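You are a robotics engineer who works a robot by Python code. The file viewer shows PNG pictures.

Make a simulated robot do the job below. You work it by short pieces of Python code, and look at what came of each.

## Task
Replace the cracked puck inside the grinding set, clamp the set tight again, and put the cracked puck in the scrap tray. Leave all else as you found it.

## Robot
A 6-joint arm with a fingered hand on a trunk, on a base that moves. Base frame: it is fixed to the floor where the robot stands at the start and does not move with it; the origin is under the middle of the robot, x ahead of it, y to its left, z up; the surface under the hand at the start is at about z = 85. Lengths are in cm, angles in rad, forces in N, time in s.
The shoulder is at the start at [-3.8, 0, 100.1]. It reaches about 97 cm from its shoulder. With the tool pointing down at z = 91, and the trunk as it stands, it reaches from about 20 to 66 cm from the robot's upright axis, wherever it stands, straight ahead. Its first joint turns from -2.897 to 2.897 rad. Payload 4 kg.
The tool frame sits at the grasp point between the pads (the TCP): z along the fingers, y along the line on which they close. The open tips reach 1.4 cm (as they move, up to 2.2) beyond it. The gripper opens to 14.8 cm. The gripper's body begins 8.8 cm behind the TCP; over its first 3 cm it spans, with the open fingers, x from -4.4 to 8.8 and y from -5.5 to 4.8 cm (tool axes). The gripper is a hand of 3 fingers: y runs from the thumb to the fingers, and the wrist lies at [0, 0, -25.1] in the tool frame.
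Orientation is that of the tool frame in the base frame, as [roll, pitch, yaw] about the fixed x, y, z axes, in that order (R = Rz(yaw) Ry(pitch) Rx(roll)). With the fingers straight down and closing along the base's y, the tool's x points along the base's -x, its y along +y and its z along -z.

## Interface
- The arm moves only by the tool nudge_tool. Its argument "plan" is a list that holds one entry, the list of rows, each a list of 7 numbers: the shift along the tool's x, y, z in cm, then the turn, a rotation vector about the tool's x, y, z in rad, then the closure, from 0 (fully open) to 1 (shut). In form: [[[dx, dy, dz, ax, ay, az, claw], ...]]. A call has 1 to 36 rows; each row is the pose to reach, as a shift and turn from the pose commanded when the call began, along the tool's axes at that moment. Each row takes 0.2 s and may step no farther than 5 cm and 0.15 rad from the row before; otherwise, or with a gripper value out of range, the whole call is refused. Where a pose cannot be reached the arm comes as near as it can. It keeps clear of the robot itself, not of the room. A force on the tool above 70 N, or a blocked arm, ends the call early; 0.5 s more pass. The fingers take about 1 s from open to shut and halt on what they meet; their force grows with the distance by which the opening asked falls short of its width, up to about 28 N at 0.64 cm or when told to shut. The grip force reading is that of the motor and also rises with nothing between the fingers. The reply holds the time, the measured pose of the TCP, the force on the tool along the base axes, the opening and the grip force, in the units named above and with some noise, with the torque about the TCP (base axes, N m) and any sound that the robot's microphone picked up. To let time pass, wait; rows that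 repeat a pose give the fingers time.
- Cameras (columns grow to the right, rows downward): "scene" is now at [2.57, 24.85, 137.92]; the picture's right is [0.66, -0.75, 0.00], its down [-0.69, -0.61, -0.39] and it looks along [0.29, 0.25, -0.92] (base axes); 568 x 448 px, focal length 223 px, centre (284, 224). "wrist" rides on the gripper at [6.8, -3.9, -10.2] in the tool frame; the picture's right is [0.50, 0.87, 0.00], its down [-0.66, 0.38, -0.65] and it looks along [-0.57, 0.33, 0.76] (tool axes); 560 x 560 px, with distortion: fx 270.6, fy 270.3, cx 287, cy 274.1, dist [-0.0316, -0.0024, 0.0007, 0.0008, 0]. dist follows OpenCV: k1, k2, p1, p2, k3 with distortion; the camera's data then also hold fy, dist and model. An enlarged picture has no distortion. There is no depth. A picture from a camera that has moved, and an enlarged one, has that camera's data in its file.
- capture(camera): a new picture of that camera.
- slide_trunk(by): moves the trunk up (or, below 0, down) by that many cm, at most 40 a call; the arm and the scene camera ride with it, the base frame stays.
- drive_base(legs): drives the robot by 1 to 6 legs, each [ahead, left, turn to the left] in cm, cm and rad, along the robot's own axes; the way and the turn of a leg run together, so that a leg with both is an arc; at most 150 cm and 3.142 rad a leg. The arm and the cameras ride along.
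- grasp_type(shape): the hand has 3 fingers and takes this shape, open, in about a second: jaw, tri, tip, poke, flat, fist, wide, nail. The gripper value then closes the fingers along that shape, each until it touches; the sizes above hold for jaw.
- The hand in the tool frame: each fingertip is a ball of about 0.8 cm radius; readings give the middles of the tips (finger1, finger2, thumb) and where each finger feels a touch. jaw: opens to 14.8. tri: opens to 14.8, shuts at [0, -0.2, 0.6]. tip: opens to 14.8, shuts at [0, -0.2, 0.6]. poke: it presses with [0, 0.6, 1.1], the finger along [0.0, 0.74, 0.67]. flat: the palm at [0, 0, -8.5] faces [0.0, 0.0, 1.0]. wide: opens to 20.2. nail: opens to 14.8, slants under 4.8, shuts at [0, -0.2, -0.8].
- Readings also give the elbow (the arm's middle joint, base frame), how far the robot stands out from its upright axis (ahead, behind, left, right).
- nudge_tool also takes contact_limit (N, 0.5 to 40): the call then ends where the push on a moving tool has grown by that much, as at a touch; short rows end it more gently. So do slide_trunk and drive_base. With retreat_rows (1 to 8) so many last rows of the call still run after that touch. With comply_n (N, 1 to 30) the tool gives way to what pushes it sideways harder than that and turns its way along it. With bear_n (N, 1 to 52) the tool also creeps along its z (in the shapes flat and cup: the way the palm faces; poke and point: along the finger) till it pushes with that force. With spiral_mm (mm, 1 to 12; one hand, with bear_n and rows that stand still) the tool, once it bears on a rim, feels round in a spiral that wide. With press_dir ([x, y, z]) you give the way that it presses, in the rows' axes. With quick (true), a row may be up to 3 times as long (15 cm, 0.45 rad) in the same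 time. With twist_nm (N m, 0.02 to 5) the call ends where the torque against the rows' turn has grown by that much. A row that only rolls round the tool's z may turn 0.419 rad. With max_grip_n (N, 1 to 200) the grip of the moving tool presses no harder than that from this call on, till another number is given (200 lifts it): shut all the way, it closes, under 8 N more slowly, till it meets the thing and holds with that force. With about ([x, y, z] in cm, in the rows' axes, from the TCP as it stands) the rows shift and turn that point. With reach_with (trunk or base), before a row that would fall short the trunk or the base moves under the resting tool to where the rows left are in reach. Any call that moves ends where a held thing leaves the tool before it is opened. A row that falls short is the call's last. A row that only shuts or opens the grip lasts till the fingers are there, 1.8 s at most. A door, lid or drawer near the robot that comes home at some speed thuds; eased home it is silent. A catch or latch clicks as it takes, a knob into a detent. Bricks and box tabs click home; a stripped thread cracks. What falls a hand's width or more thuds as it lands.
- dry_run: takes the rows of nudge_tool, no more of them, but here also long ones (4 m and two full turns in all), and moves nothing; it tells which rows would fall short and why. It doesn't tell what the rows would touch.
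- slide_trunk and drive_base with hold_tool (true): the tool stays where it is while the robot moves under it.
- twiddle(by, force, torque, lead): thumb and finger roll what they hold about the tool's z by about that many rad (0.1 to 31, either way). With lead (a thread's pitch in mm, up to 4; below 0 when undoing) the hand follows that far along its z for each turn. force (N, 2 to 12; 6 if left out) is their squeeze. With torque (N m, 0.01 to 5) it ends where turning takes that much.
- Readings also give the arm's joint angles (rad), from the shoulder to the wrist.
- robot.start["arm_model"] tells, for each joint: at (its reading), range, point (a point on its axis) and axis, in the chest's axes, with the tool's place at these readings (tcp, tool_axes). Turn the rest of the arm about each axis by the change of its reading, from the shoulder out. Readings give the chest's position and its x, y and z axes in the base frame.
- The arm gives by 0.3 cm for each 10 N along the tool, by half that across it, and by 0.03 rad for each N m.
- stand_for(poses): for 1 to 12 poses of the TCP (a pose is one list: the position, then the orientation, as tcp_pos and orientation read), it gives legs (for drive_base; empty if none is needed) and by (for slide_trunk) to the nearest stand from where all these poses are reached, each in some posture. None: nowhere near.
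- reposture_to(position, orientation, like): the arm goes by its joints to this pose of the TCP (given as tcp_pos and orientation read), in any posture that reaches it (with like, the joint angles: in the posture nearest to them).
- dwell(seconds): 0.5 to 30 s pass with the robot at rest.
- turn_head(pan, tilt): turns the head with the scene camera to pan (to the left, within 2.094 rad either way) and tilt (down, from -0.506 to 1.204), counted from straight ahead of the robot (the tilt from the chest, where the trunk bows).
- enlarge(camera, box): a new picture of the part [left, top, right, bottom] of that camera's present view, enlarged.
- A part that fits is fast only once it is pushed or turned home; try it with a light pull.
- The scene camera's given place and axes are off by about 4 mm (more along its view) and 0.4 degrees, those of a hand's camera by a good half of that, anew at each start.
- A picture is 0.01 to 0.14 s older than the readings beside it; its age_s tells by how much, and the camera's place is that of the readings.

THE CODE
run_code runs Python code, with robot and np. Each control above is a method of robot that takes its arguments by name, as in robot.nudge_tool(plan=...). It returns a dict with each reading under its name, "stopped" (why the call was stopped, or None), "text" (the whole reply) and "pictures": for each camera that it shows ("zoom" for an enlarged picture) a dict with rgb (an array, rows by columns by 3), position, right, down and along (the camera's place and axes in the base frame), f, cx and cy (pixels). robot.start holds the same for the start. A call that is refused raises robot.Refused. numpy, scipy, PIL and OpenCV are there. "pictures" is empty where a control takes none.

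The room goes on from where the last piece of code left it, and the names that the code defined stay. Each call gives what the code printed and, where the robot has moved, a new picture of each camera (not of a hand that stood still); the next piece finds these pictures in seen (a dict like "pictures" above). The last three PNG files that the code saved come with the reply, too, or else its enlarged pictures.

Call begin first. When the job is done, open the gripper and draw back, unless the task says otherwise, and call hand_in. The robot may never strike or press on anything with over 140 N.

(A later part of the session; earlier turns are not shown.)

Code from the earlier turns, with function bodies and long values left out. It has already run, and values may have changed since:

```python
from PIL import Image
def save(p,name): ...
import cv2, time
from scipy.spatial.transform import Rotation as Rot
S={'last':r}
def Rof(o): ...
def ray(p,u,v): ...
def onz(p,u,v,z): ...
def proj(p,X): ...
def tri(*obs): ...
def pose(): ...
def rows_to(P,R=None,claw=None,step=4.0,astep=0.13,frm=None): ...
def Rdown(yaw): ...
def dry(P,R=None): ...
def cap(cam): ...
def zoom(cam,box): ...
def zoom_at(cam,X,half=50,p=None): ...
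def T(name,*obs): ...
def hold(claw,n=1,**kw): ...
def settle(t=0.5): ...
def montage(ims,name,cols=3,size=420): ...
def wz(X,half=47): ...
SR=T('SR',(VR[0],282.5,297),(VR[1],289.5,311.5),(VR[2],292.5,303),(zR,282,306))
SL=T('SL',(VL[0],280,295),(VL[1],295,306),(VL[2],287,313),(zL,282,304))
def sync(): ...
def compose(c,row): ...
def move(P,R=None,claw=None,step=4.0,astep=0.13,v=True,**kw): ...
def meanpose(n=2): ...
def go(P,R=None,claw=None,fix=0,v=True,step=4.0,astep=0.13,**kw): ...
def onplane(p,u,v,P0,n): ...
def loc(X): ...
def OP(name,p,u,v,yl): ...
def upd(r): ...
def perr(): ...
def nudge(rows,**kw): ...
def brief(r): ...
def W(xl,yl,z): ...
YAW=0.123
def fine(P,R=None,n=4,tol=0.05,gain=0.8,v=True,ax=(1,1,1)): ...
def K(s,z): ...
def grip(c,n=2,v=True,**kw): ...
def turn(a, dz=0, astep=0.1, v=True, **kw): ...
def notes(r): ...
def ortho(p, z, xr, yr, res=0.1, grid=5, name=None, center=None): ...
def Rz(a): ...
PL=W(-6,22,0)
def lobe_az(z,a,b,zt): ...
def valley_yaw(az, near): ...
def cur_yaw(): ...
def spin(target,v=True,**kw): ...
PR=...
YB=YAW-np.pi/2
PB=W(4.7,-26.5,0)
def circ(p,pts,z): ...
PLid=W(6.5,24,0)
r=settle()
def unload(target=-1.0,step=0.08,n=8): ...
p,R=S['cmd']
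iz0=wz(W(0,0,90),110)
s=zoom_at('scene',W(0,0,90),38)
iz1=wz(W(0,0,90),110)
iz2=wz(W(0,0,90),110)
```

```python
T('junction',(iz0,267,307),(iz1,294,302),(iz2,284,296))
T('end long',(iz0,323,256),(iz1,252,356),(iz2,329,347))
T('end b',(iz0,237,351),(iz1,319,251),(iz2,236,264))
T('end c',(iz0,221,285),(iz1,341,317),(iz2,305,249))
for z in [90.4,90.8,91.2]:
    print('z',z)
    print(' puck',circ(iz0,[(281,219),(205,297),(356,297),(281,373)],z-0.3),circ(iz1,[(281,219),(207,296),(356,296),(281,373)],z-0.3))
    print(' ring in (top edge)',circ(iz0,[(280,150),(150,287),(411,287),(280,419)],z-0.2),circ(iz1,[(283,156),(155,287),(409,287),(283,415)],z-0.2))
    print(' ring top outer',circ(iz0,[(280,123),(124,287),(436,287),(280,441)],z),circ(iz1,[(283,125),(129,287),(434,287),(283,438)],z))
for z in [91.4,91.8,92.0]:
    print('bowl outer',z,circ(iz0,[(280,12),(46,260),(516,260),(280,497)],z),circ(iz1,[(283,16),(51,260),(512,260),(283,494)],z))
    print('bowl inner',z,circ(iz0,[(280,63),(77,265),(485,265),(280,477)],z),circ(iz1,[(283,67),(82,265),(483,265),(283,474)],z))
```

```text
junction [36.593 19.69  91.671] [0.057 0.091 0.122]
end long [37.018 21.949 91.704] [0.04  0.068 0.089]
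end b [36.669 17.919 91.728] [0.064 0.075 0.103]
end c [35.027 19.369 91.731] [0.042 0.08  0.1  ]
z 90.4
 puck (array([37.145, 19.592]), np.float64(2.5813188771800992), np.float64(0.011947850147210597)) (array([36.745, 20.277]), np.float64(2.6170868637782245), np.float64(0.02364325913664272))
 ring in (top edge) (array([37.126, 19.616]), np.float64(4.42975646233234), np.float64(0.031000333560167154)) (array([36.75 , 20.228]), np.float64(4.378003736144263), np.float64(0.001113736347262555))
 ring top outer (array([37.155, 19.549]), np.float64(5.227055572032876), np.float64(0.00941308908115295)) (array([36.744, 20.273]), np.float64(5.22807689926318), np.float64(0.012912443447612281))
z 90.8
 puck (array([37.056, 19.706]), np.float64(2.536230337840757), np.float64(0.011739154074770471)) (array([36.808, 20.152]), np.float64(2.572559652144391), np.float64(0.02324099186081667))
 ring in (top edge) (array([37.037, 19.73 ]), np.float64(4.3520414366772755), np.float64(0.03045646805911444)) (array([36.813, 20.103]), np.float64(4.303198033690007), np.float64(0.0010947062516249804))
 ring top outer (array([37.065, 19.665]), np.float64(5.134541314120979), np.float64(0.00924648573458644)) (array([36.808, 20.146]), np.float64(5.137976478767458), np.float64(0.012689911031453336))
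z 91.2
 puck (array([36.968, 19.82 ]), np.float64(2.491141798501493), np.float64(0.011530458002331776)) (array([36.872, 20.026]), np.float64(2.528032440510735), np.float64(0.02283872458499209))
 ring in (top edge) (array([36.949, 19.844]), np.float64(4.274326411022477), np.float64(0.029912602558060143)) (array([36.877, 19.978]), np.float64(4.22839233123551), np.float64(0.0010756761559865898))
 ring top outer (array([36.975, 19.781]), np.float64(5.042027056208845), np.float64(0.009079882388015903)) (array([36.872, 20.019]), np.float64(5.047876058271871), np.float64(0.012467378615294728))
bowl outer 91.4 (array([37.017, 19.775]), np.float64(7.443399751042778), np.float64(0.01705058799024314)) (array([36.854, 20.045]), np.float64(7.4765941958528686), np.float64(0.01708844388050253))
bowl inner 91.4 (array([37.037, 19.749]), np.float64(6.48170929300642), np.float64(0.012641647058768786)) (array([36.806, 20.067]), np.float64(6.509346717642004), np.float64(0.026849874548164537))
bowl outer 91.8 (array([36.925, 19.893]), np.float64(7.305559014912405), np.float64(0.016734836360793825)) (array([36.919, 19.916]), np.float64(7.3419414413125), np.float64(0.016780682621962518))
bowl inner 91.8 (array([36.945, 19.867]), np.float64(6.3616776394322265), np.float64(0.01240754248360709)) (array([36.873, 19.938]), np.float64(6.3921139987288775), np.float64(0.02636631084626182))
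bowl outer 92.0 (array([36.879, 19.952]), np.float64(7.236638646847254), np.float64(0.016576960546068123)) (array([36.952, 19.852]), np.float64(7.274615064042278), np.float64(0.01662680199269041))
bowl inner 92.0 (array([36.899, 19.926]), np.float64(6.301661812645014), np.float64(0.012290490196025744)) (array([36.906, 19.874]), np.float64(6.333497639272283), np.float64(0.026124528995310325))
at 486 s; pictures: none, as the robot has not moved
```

```python
PC=np.array([36.91,19.92,0])
go(K(PC,97),Rdown(YB),claw=0.55)
grip(0.665,3)
go(K(PC,93.6),step=1.0)
fine(K(PC,93.4),Rdown(YB),n=5)
s=zoom_at('scene',W(0,0,92),30); z=wz(K(PC,91.5),110); montage([z,s],'a.png',2,560); print(S['last']['fingertips'])
```

```text
t=489.5 p=[36.74 19.86 96.92] yaw=-1.448 zax=[-0.006 -0.006] F=[-0.34  0.04  0.3 ] T=[0.01 0.01 0.  ] w=6.62 gf=0.1 j7=0.435 stop=None
t=490.8 p=[36.74 19.86 96.92] yaw=-1.448 zax=[-0.006 -0.006] F=[ 0.01 -0.18  0.01] T=[0.02 0.02 0.  ] w=4.99 gf=0.1 j7=0.435 stop=None
   tips [[2.78, 1.54, 0.61], [-2.79, 1.51, 0.58], [-0.01, -3.25, 0.56]]
t=492.7 p=[36.9  20.02 93.66] yaw=-1.448 zax=[-0.006 -0.006] F=[-0.34 -0.38 -0.21] T=[ 0.    0.01 -0.02] w=4.98 gf=0.1 j7=0.436 stop=None
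t=495.3 p=[36.85 20.   93.25] yaw=-1.448 zax=[-0.007  0.003] F=[-0.9 -0.3 -0.1] T=[0.04 0.01 0.02] w=4.98 gf=0.1 j7=0.429 stop=None
[[2.78, 1.54, 0.61], [-2.79, 1.51, 0.58], [-0.01, -3.25, 0.56]]
at 495 s; pictures: scene, wrist, a.png
```

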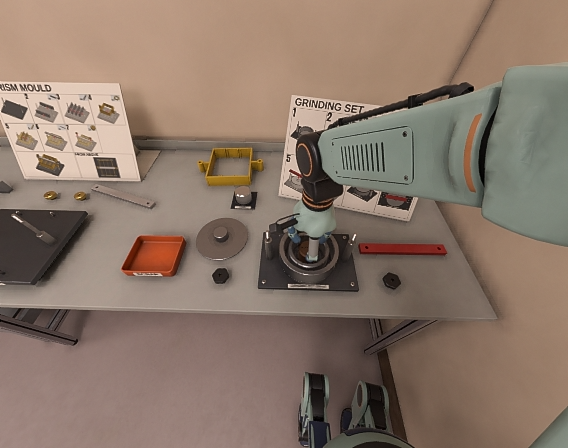

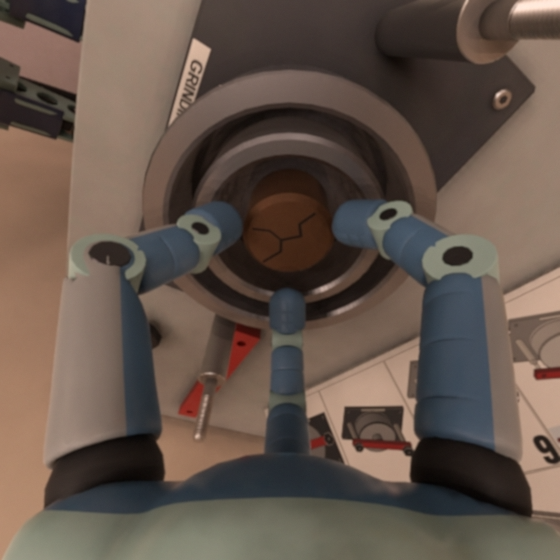

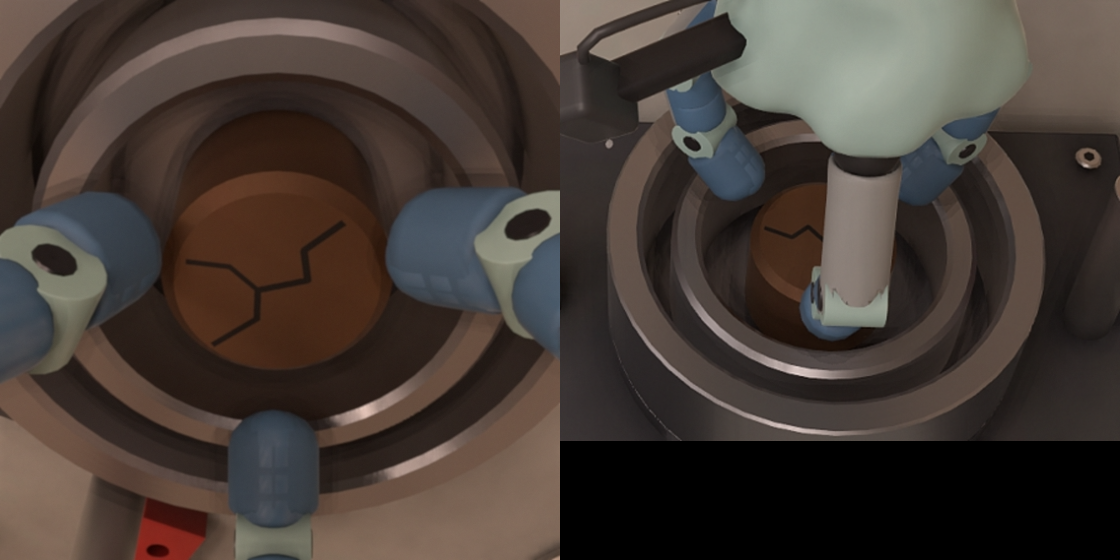

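```python
def tp(r=None):
    r=r or S['last']
    ft=np.array(r['fingertips']); s='   tips r,z: '+' '.join(f"({np.hypot(t[0],t[1]):.2f},{t[2]:.2f})" for t in ft)
    t=r.get('touch')
    if t: s+='  touch r,z: '+' '.join('-' if q is None else f"({np.hypot(q[0],q[1]):.2f},{q[2]:.2f})" for q in t)
    print(s)
for i in range(12):
    c,R=S['cmd']; p=pose()[0]
    corr=np.clip((PC-p)*[1,1,0]*0.4,-0.05,0.05)
    move(c+corr-[0,0,0.17],v=False); r=settle(); brief(r); tp()
    if r['mean force'][2]>3 or r['tcp_pos'][2]<91.3: break
s=zoom_at('scene',W(0,0,92),30); z=wz(K(PC,91.5),110); montage([z,s],'a.png',2,560)
```

```text
t=496.4 p=[36.85 19.9  93.25] yaw=-1.448 zax=[-0.007  0.003] F=[-0.1   0.04 -0.26] T=[-0.02  0.    0.  ] w=4.98 gf=0.0 j7=0.428 stop=None
   tips r,z: (3.18,0.61) (3.17,0.58) (3.25,0.56)
t=497.4 p=[36.72 19.96 93.08] yaw=-1.448 zax=[-0.007  0.003] F=[0.08 0.08 0.18] T=[0.04 0.02 0.04] w=4.98 gf=0.1 j7=0.431 stop=None
   tips r,z: (3.18,0.61) (3.17,0.58) (3.25,0.56)
t=498.4 p=[36.87 20.06 92.86] yaw=-1.448 zax=[-0.007  0.003] F=[-0.18 -0.24  0.08] T=[-0.02 -0.01  0.03] w=4.98 gf=0.0 j7=0.431 stop=None
   tips r,z: (3.18,0.61) (3.17,0.58) (3.25,0.56)
t=499.3 p=[36.83 19.92 92.81] yaw=-1.448 zax=[-0.007  0.003] F=[-0.06 -0.24  0.49] T=[ 0.01 -0.02 -0.01] w=4.98 gf=0.2 j7=0.428 stop=None
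   tips r,z: (3.18,0.61) (3.17,0.58) (3.25,0.56)
t=500.3 p=[36.94 19.83 92.44] yaw=-1.448 zax=[-0.007  0.003] F=[0.03 0.18 0.29] T=[-0.03 -0.01 -0.01] w=4.98 gf=0.1 j7=0.426 stop=None
   tips r,z: (3.18,0.61) (3.17,0.58) (3.25,0.56)
t=501.3 p=[37.   19.92 92.32] yaw=-1.448 zax=[-0.007  0.003] F=[ 0.18 -0.29  0.22] T=[ 0.03 -0.01 -0.03] w=4.98 gf=0.0 j7=0.428 stop=None
   tips r,z: (3.18,0.61) (3.17,0.58) (3.25,0.56)
t=502.3 p=[36.89 19.83 92.2 ] yaw=-1.448 zax=[-0.007  0.003] F=[ 0.   -0.36 -0.15] T=[-0.01  0.    0.  ] w=4.98 gf=0.1 j7=0.428 stop=None
   tips r,z: (3.18,0.61) (3.17,0.58) (3.25,0.56)
t=503.3 p=[36.85 19.91 92.03] yaw=-1.448 zax=[-0.007  0.003] F=[ 0.09 -0.41  0.24] T=[0.   0.03 0.03] w=4.98 gf=0.0 j7=0.428 stop=None
   tips r,z: (3.18,0.61) (3.17,0.58) (3.25,0.56)
t=504.3 p=[36.93 19.91 91.85] yaw=-1.448 zax=[-0.007  0.003] F=[0.26 0.11 0.24] T=[-0.02  0.01  0.01] w=4.98 gf=0.0 j7=0.428 stop=None
   tips r,z: (3.18,0.61) (3.17,0.58) (3.25,0.56)
t=505.1 p=[36.93 19.9  91.85] yaw=-1.448 zax=[-0.007  0.003] F=[ 0.07  0.   -0.36] T=[ 0.01 -0.02  0.  ] w=4.98 gf=0.0 j7=0.428 stop=None
   tips r,z: (3.18,0.61) (3.17,0.58) (3.25,0.56)
t=506.1 p=[36.85 20.01 91.62] yaw=-1.448 zax=[-0.005  0.003] F=[ 0.06 -0.54  1.4 ] T=[ 0.01 -0.06  0.01] w=5.0 gf=0.0 j7=0.433 stop=None
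   tips r,z: (3.18,0.61) (3.17,0.58) (3.25,0.56)  touch r,z: (4.19,0.59) (3.42,0.68) -
t=507.1 p=[36.76 20.03 91.48] yaw=-1.449 zax=[-0.001  0.004] F=[-0.49 -0.49  5.39] T=[ 0.02 -0.13  0.01] w=4.98 gf=0.0 j7=0.433 stop=None
   tips r,z: (3.18,0.61) (3.17,0.58) (3.25,0.56)  touch r,z: (3.89,0.61) (3.80,0.51) -
at 507 s; pictures: scene, wrist, a.png
```

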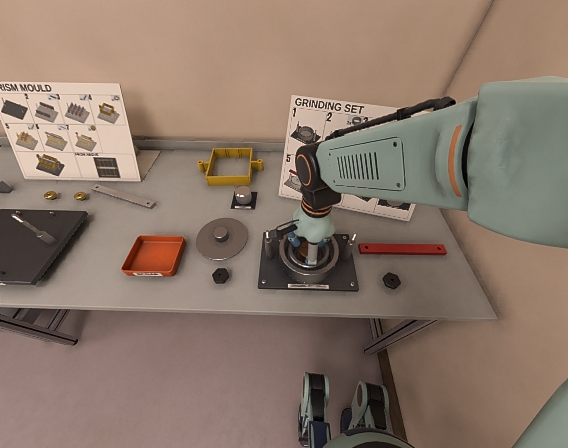

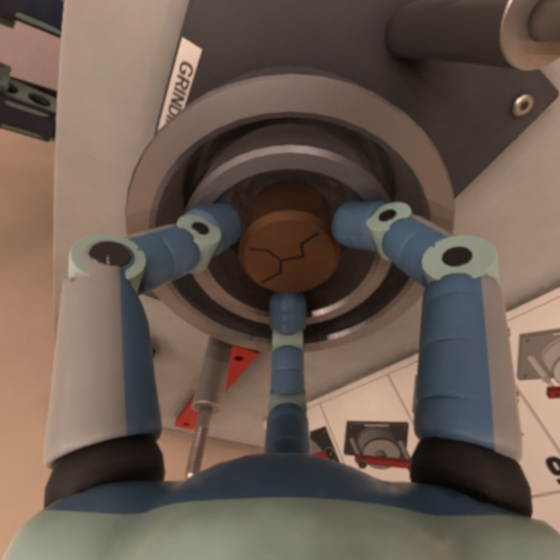

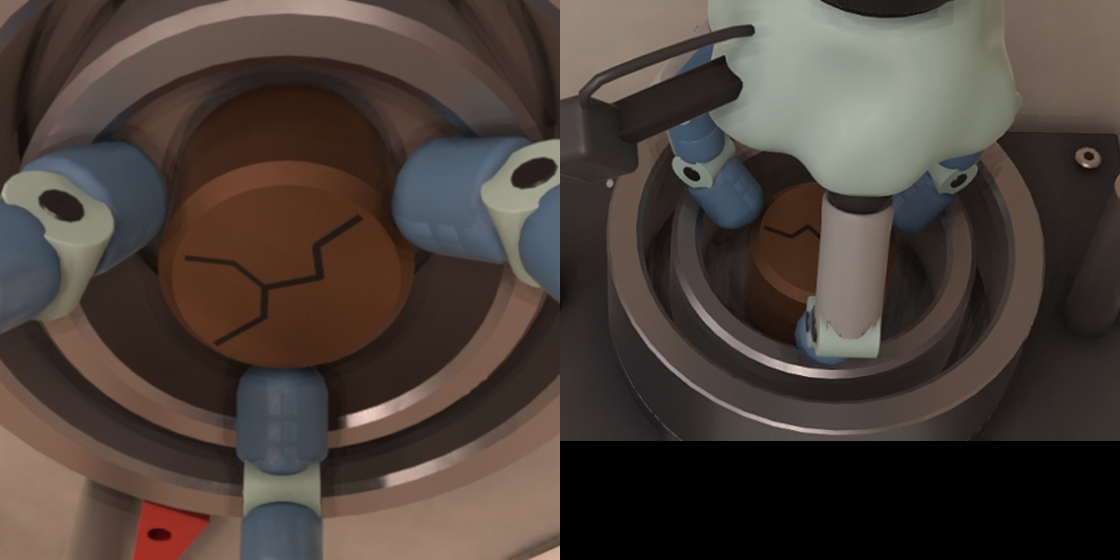

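```python
grip(1.0,5,max_grip_n=200); r=settle(); brief(r); tp()
pG=pose()
p,R=pose(); R=S['cmd'][1]; c=S['cmd'][0]
for dz in [0.3,0.7,1.2]:
    r=move(c+[0,0,dz],step=0.15,v=False); r=settle(); brief(r); tp()
s=zoom_at('scene',W(0,0,92),30); z=wz(K(PC,92),110); montage([z,s],'a.png',2,560)
```

```text
t=508.7 p=[36.71 19.9  91.52] yaw=-1.449 zax=[0.001 0.004] F=[-0.5  -0.13  3.92] T=[ 0.04 -0.04 -0.02] w=4.6 gf=27.9 j7=0.433 stop=None
   tips [[2.62, 1.5, 0.46], [-2.56, 1.61, 0.56], [0.02, -2.8, 0.55]]
t=509.2 p=[36.71 19.9  91.52] yaw=-1.449 zax=[0.001 0.004] F=[-0.46 -0.36  2.82] T=[ 0.02 -0.04  0.03] w=4.6 gf=28.2 j7=0.433 stop=None
   tips r,z: (3.02,0.46) (3.02,0.56) (2.80,0.55)  touch r,z: (2.56,0.56) (2.54,0.55) (2.35,0.61)
t=510.6 p=[36.91 20.02 92.  ] yaw=-1.451 zax=[-0.001  0.006] F=[1.34 0.25 6.87] T=[-0.06  0.14  0.  ] w=4.37 gf=28.6 j7=0.431 stop=None
   tips r,z: (2.60,0.39) (2.62,0.35) (2.40,0.41)  touch r,z: (2.57,1.21) (2.46,1.22) (2.36,1.06)
t=512.1 p=[36.94 19.91 92.39] yaw=-1.448 zax=[-0.002  0.003] F=[0.35 0.05 2.62] T=[-0.01  0.04 -0.03] w=0.58 gf=0.0 j7=0.431 stop=None
   tips r,z: (1.41,0.46) (1.36,0.46) (0.85,0.33)  touch r,z: - - (0.63,1.15)
   NOTE: stopped in row 1: the held thing left the tool; the commanded pose is now the measured one
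t=513.3 p=[36.79 19.85 92.59] yaw=-1.448 zax=[-0.002  0.003] F=[ 0.78 -0.63  3.13] T=[-0.01 -0.02  0.02] w=0.0 gf=21.7 j7=0.431 stop=None
   tips r,z: (0.88,0.62) (0.70,0.54) (0.20,0.54)
at 513 s; pictures: scene, wrist, a.png
```

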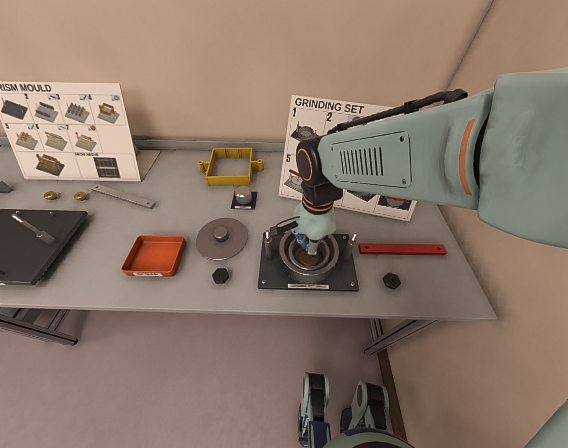

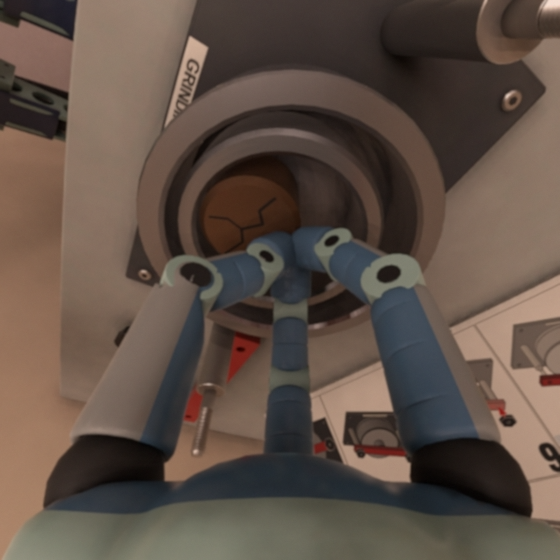

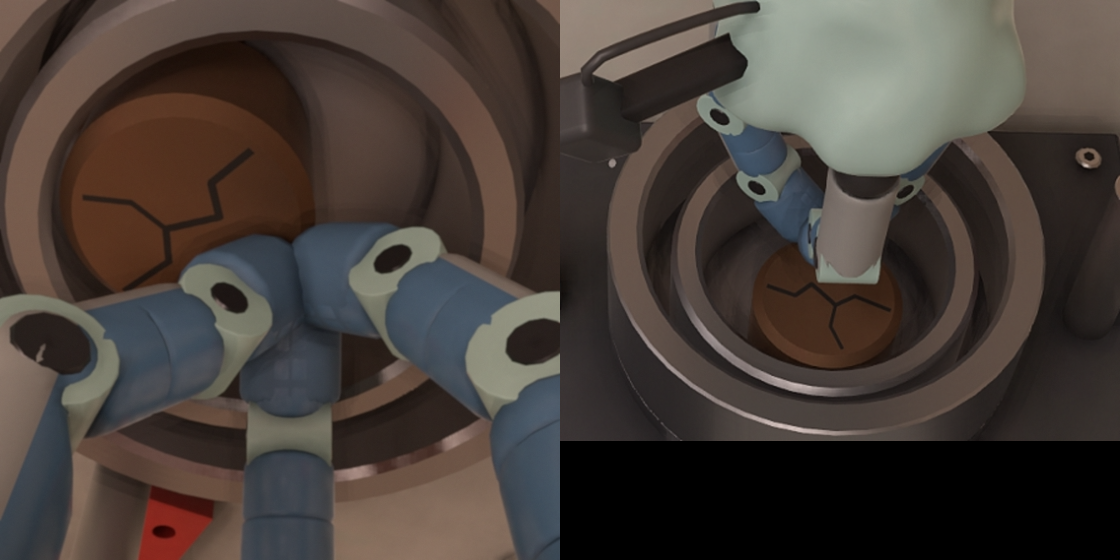

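```python
sync(); c,R=S['cmd']
go(c+[0,0,4],Rdown(YB),claw=0.95,step=1.0)
go(W(0,0,103),claw=0.4)
S['cmd']=meanpose(1)
iz3=wz(W(0,0,90),110)
PN=np.array([56.1,42.5,0])
go(K(PN,103),Rdown(YB),claw=0.4)
go(K(PN,95),Rdown(YB))
n0=wz(K(PN,87.5),60)
go(K(PN,95),Rdown(YAW+0.6))
n1=wz(K(PN,87.5),60)
montage([iz3,n0,n1],'a.png',3,560)
```

```text
t=515.0 p=[36.66 19.69 96.58] yaw=-1.448 zax=[-0.004  0.003] F=[-0.07  0.49 -0.05] T=[-0.01 -0.01 -0.04] w=0.75 gf=0.0 j7=0.424 stop=None
t=516.3 p=[ 36.88  19.85 103.05] yaw=-1.448 zax=[-0.004  0.003] F=[-0.44  0.2   0.09] T=[ 0.02 -0.01 -0.03] w=8.84 gf=0.1 j7=0.422 stop=None
   NOTE: out of reach, approached as far as the arm can: row 7 (row 7: the arm is stretched; short by 3.0 cm and 0.0 rad)
   OFF [-4.35 -5.14 -0.13] [ 0.001 -0.001 -0.001]
t=519.3 p=[ 51.73  37.33 102.9 ] yaw=-1.449 zax=[0.001 0.001] F=[ 0.03 -0.02  0.03] T=[0.   0.01 0.02] w=8.84 gf=0.1 j7=0.48 stop=None
   NOTE: out of reach, approached as far as the arm can: row 1 (row 1: the arm is stretched; short by 2.9 cm and 0.0 rad)
   OFF [-4.39 -5.    7.32] [ 0.001 -0.001  0.001]
t=520.3 p=[ 51.68  37.46 102.37] yaw=-1.449 zax=[0.001 0.001] F=[ 0.48  0.13 -0.07] T=[ 0.   -0.03  0.01] w=8.84 gf=0.0 j7=0.478 stop=None
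   NOTE: out of reach, approached as far as the arm can: row 2 (row 2: the arm is stretched; short by 0.8 cm and 0.122 rad)
   OFF [-4.21 -4.74  6.97] [ 0.002  0.001 -2.04 ]
t=521.4 p=[ 51.89  37.76 102.  ] yaw=-1.317 zax=[0.001 0.001] F=[0.18 0.04 0.32] T=[0.01 0.01 0.06] w=8.84 gf=0.0 j7=0.358 stop=None
at 521 s; pictures: scene, wrist, a.png
```

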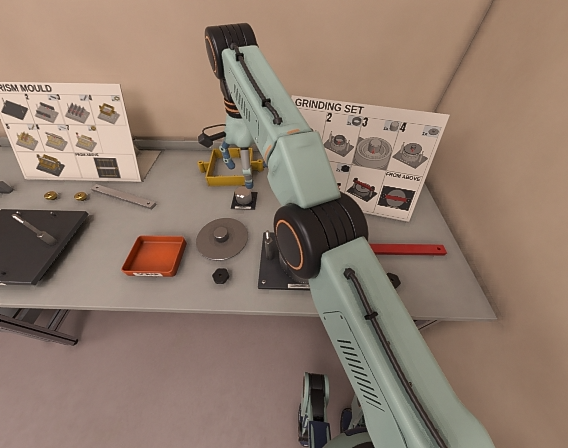

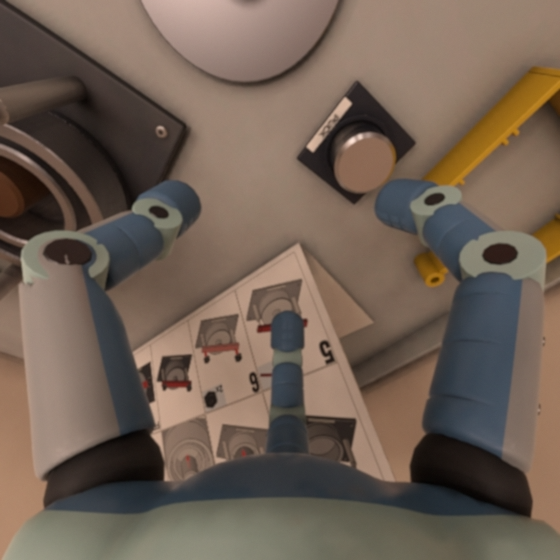

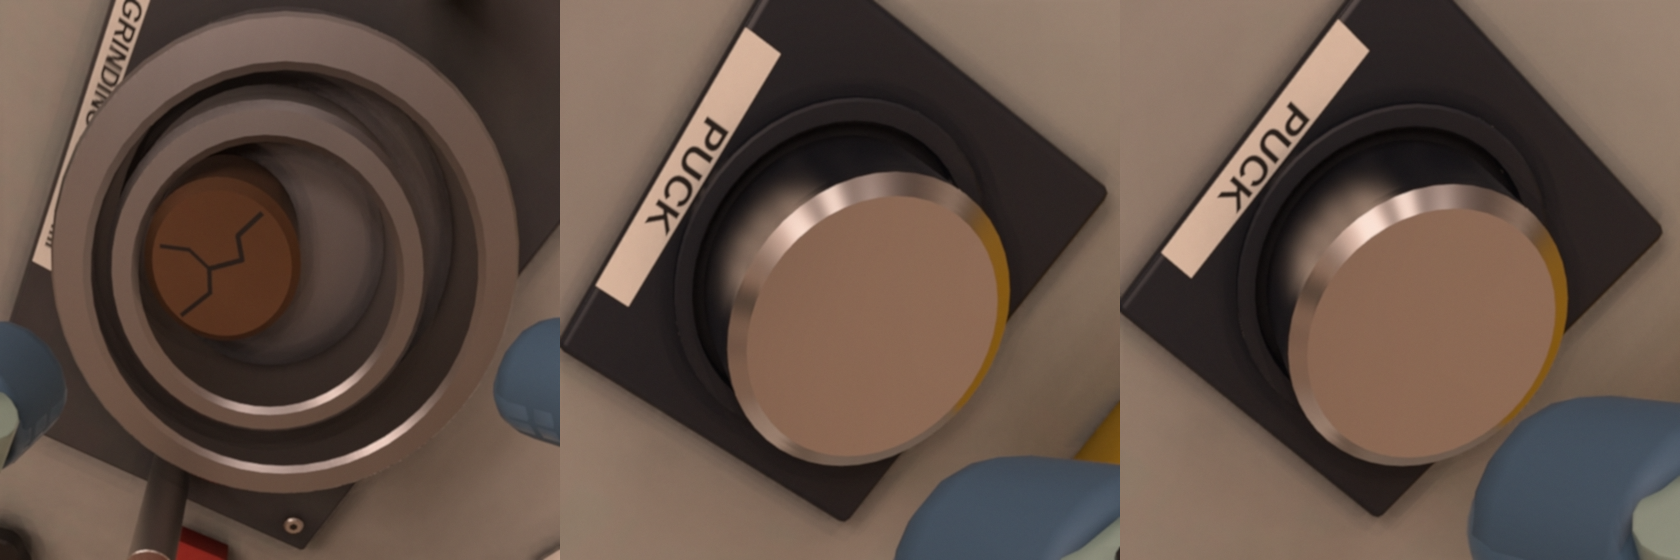

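```python
S['cmd']=meanpose(1)
go([38,22,106],Rdown(YB))
o=list(Rot.from_matrix(Rdown(YB)).as_euler('xyz'))
poses=[[*map(float,P),*map(float,o)] for P in [K(PN,88),K(PN,102),W(0,43,88),W(0,43,102),W(0,0,91),W(0,0,104),K(PB,86.5),K(PB,103),K(PR,87),K(PL,87)]]
r=robot.stand_for(poses=poses); print(r['text'])
upd(robot.turn_head(pan=1.3,tilt=1.1)); s=cap('scene'); save(s,'a.png')
upd(robot.turn_head(pan=2.0,tilt=1.0)); s=cap('scene'); save(s,'b.png')
upd(robot.turn_head(pan=0.15,tilt=1.2)); s=cap('scene'); save(s,'c.png')
```

```text
t=524.4 p=[ 38.03  22.02 106.02] yaw=-1.453 zax=[ 0.004 -0.001] F=[-0.05 -0.02 -0.04] T=[-0.02  0.02  0.01] w=8.84 gf=0.0 j7=0.466 stop=None
legs: [[7.5, 22.5, 0.0]]
by: 10.0
at 530 s; pictures: scene, wrist, a.png, b.png, c.png
```

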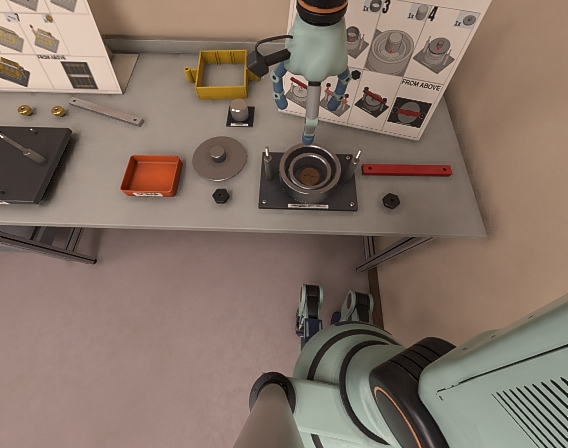

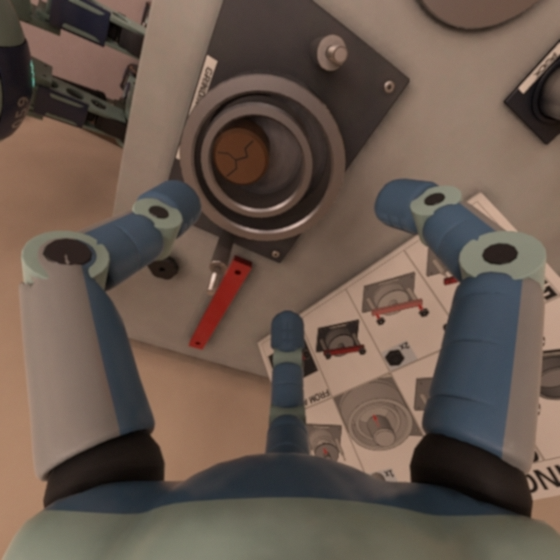

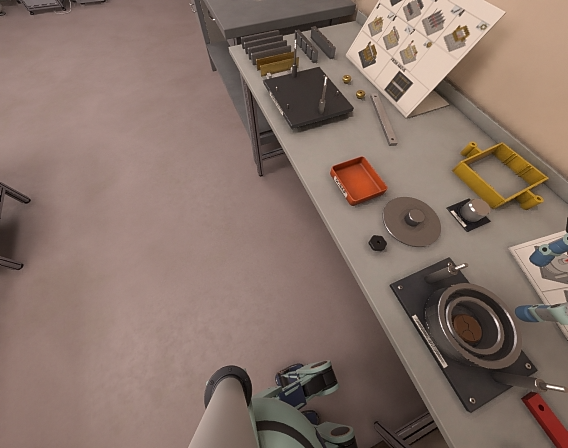

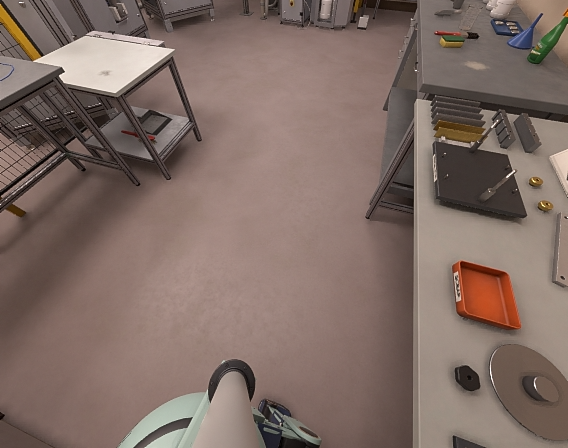

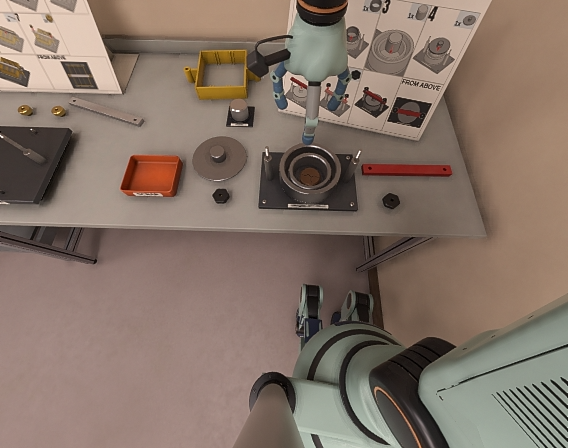

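```python
r=upd(robot.slide_trunk(by=8)); brief(r)
r=upd(robot.drive_base(legs=[[0,22,0]])); print(r['text'])
upd(robot.turn_head(pan=-0.2,tilt=1.0))
S['cmd']=meanpose(2)
r=robot.stand_for(poses=poses); print(r['text'])
```

```text
t=531.4 p=[ 37.93  22.26 113.93] yaw=-1.453 zax=[ 0.004 -0.003] F=[ 0.1 -0.6  0.1] T=[ 0.03  0.01 -0.03] w=8.84 gf=0.1 j7=0.457 stop=None
time_s: 534.3
tcp_pos: [37.95, 44.78, 114.02]
orientation: [3.138, 0.003, 1.691]
ft_force: [0.1, -0.7, -0.6]
wrist_torque: [-0.01, 0.04, 0.04]
grip_width: 8.84
grip_force: 0.1
shape: tri
fingertips: [[4.48, 2.61, 0.6], [-4.48, 2.6, 0.57], [-0.03, -5.2, 0.63]]
joint angles: [-0.562, 0.089, 0.0, 1.564, -0.096, 1.344, 0.459]
elbow: [8.36, 26.32, 142.86]
trunk travel left (down, up): [-22.8, 8.8]
robot x, y, heading: [-0.09, 22.29, -0.002]
stands out: [43.4, 30.1, 34.3, 26.0]
chest position: [-6.54, 22.46, 108.14]
chest axes: [[0.986, 0.0014, -0.1669], [-0.0015, 1.0, -0.0002], [0.1669, 0.0005, 0.986]]
head pan, tilt: [0.15, 1.201]
legs: [[7.5, 0.0, 0.0]]
by: 0.0
at 537 s; pictures: scene, wrist
```

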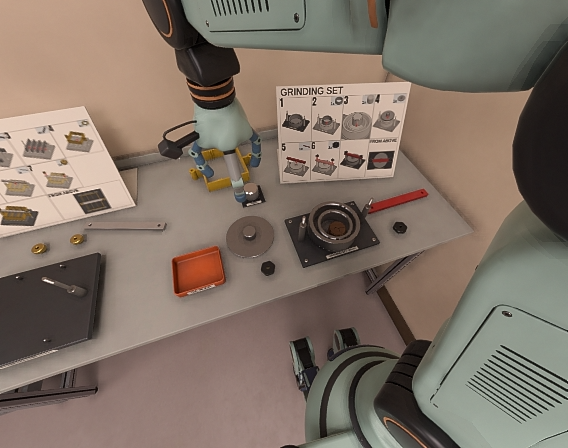

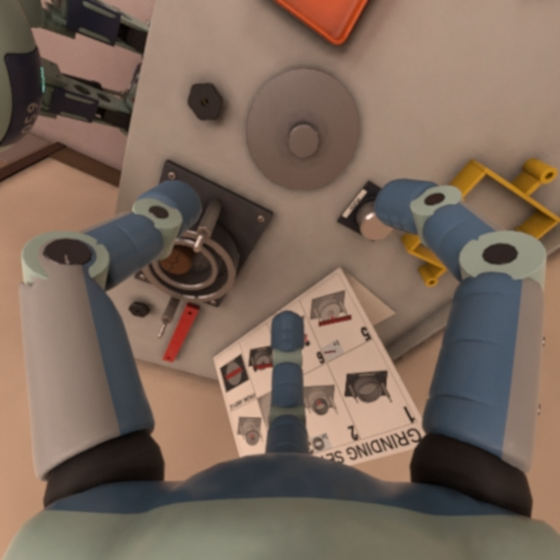

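```python
dry(K(PN,102),Rdown(YB)); dry(K(PN,88),Rdown(YB)); dry(K(PB,86.5),Rdown(YB)); dry(W(0,43,88),Rdown(YB))
V2L=[];V2R=[]
go(K(SL,106),Rdown(YB),claw=0.3)
for y in [YAW+0.8,YAW+0.8-3.14]:
    go(K(SL,103),Rdown(y)); V2L.append(wz(SL,47))
for y in [YAW+0.8-3.14,YAW+0.8]:
    go(K(SR,103),Rdown(y)); V2R.append(wz(SR,47))
montage(V2L+V2R,'a.png',2,560)
```

```text
every row is in reach
fingertips at the last pose, as now bent (base frame): [[58.1, 47.2, 101.4], [59.2, 38.3, 101.4], [50.9, 41.8, 101.4]]
every row is in reach
fingertips at the last pose, as now bent (base frame): [[58.1, 47.2, 87.4], [59.2, 38.3, 87.4], [50.9, 41.8, 87.4]]
every row is in reach
fingertips at the last pose, as now bent (base frame): [[46.8, -1.1, 85.9], [47.9, -10.0, 85.9], [39.6, -6.5, 85.9]]
every row is in reach
fingertips at the last pose, as now bent (base frame): [[33.7, 67.3, 87.3], [34.8, 58.4, 87.3], [26.5, 61.9, 87.3]]
t=538.5 p=[ 35.97  30.03 106.18] yaw=-1.451 zax=[ 0.004 -0.001] F=[-0.09  0.11 -0.05] T=[ 0.02 -0.01  0.06] w=10.35 gf=0.1 j7=0.113 stop=None
t=543.1 p=[ 35.61  29.91 103.  ] yaw=0.920 zax=[0.001 0.004] F=[ 0.06  0.06 -0.3 ] T=[-0.01  0.    0.02] w=10.35 gf=0.1 j7=-2.265 stop=None
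t=549.0 p=[ 35.7   29.84 102.97] yaw=-2.215 zax=[-0.001  0.002] F=[ 0.34  0.27 -0.24] T=[-0.01 -0.01 -0.03] w=10.35 gf=0.0 j7=0.866 stop=None
t=551.1 p=[ 37.95   9.85 102.87] yaw=-2.215 zax=[-0.  0.] F=[0.13 0.   0.13] T=[-0.02 -0.02 -0.05] w=10.35 gf=0.1 j7=0.29 stop=None
t=556.9 p=[ 38.16  10.06 102.92] yaw=0.919 zax=[0.003 0.003] F=[-0.13  0.12 -0.51] T=[0.   0.02 0.03] w=10.35 gf=0.0 j7=-2.841 stop=None
at 557 s; pictures: scene, wrist, a.png
```

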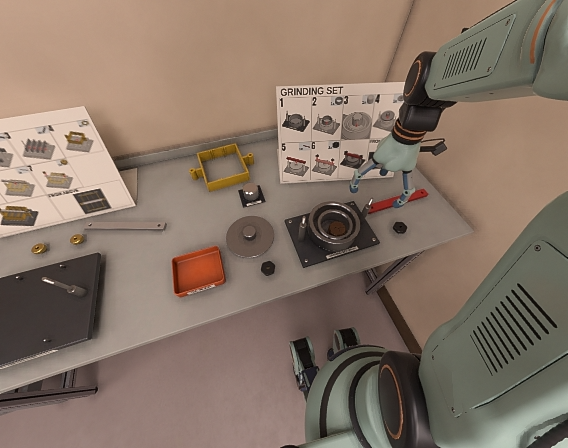

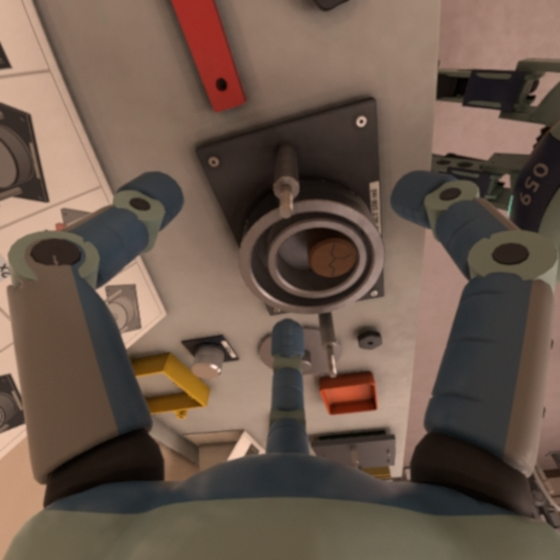

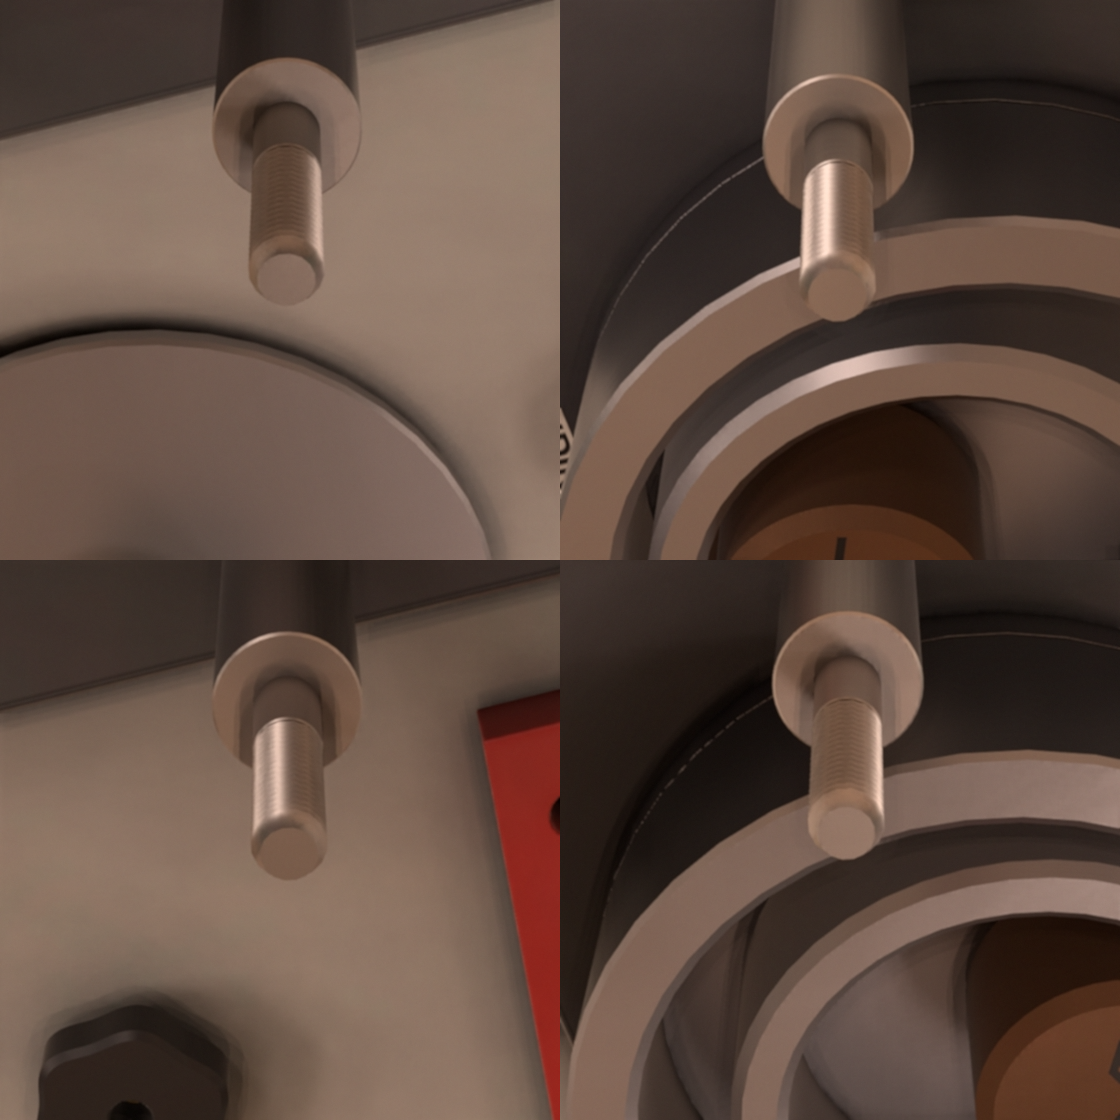

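```python
SL2=T('SL',(V2L[0],287,279),(V2L[1],278,295))
SR2=T('SR',(V2R[0],289,294),(V2R[1],286,273))
print(SL2-SL,SR2-SR)
go(K(SR,104),Rdown(YB),claw=0.35)
go(K(PN,102),Rdown(YB))
go(K(PN,94),Rdown(YB))
n0=wz(K(PN,87.5),60)
go(K(PN,94),Rdown(YB+2.9))
n1=wz(K(PN,87.5),60)
montage([n0,n1],'a.png',2,560)
```

```text
SL [35.714 29.824 98.678] [0.009 0.009]
SR [38.198  9.935 98.699] [0.061 0.061]
[-0.037 -0.057  0.059] [-0.002 -0.095 -0.027]
t=561.6 p=[ 38.22  10.06 104.23] yaw=-1.447 zax=[ 0.003 -0.002] F=[ 0.33 -0.05  0.28] T=[ 0.01  0.03 -0.02] w=9.54 gf=0.2 j7=-0.469 stop=None
t=564.6 p=[ 56.09  42.55 102.15] yaw=-1.447 zax=[ 0.003 -0.002] F=[-0.27 -0.15  0.15] T=[ 0.01 -0.01 -0.01] w=9.55 gf=0.0 j7=0.237 stop=None
t=566.0 p=[55.98 42.38 93.9 ] yaw=-1.447 zax=[ 0.003 -0.002] F=[ 0.24 -0.28 -0.23] T=[0.   0.   0.01] w=9.55 gf=0.1 j7=0.241 stop=None
t=571.4 p=[55.98 42.46 93.9 ] yaw=1.452 zax=[ 0.001 -0.002] F=[ 0.23 -0.15  0.25] T=[0.01 0.   0.01] w=9.55 gf=0.0 j7=-2.66 stop=None
at 571 s; pictures: scene, wrist, a.png
```

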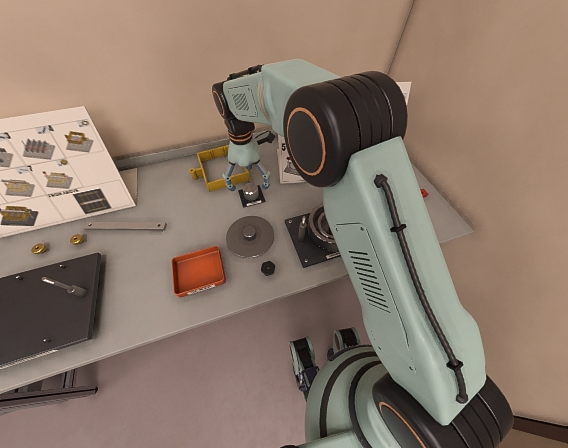

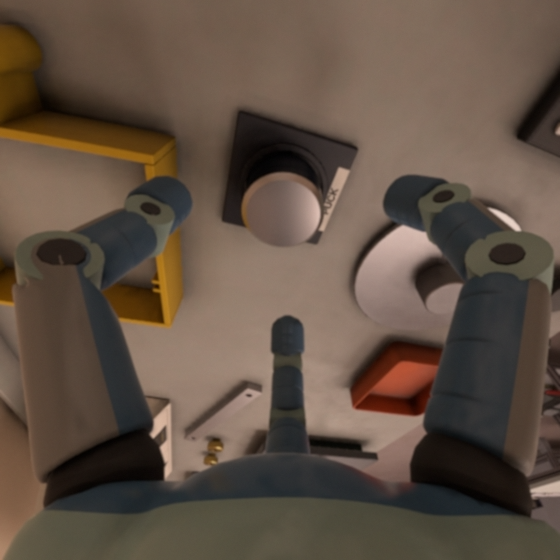

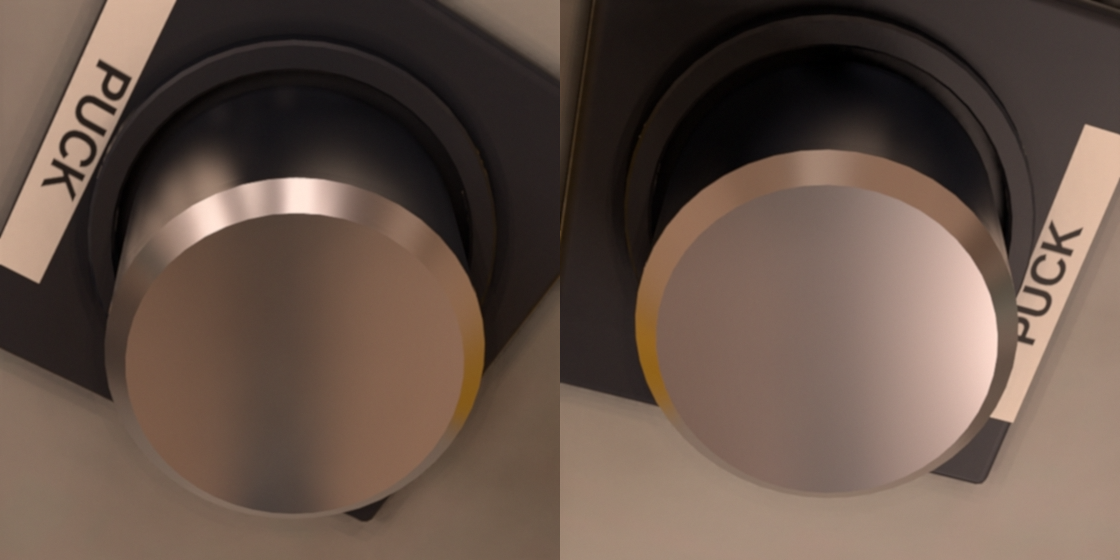

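```python
from scipy.optimize import least_squares
def circ2(views,z0):
    def f(x):
        return np.concatenate([[np.linalg.norm(onz(p,u,v,x[3])[:2]-x[:2])-x[2] for u,v in pts] for p,pts in views])
    c,r,_=circ(*views[0],z0)
    s=least_squares(f,[*c,r,z0]); return s.x,np.abs(s.fun).max()
print('top',circ2([(n0,[(295,213),(126,362),(464,362),(295,513)]),(n1,[(267,185),(97,338),(437,338),(267,491)])],89))
print('chamfer low',circ2([(n0,[(295,178),(105,350),(485,350),(295,518)]),(n1,[(267,149),(76,325),(457,325),(267,497)])],89))
print('collar',circ2([(n0,[(295,40),(89,225),(496,225)]),(n1,[(268,15),(65,205),(474,205)])],86))
print('old puck top',circ2([(iz0,[(281,233),(214,301),(347,301),(281,370)]),(iz1,[(282,233),(215,301),(349,301),(282,370)])],91))
print('old puck chamfer',circ2([(iz0,[(281,219),(205,297),(356,297),(281,373)]),(iz1,[(281,219),(207,296),(356,296),(281,373)])],91))
print('ring top outer',circ2([(iz0,[(280,123),(124,287),(436,287),(280,441)]),(iz1,[(283,125),(129,287),(434,287),(283,438)])],91))
Image.fromarray(cv2.resize(iz1['rgb'][100:460,110:470].astype(np.uint8),None,fx=3,fy=3,interpolation=cv2.INTER_CUBIC)).save('a.png')
```

```text
top (array([56.331, 42.45 ,  2.178, 89.766]), np.float64(0.01837741285695982))
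chamfer low (array([56.337, 42.453,  2.482, 89.468]), np.float64(0.02045840917139241))
collar (array([56.327, 42.47 ,  3.071, 86.132]), np.float64(0.017823913254776613))
old puck top (array([36.901, 19.914,  2.178, 91.611]), np.float64(0.06019103510764001))
old puck chamfer (array([36.911, 19.918,  2.474, 91.217]), np.float64(0.04480736254776252))
ring top outer (array([36.913, 19.895,  4.964, 91.555]), np.float64(0.03262582105464418))
at 571 s; pictures: a.png
```

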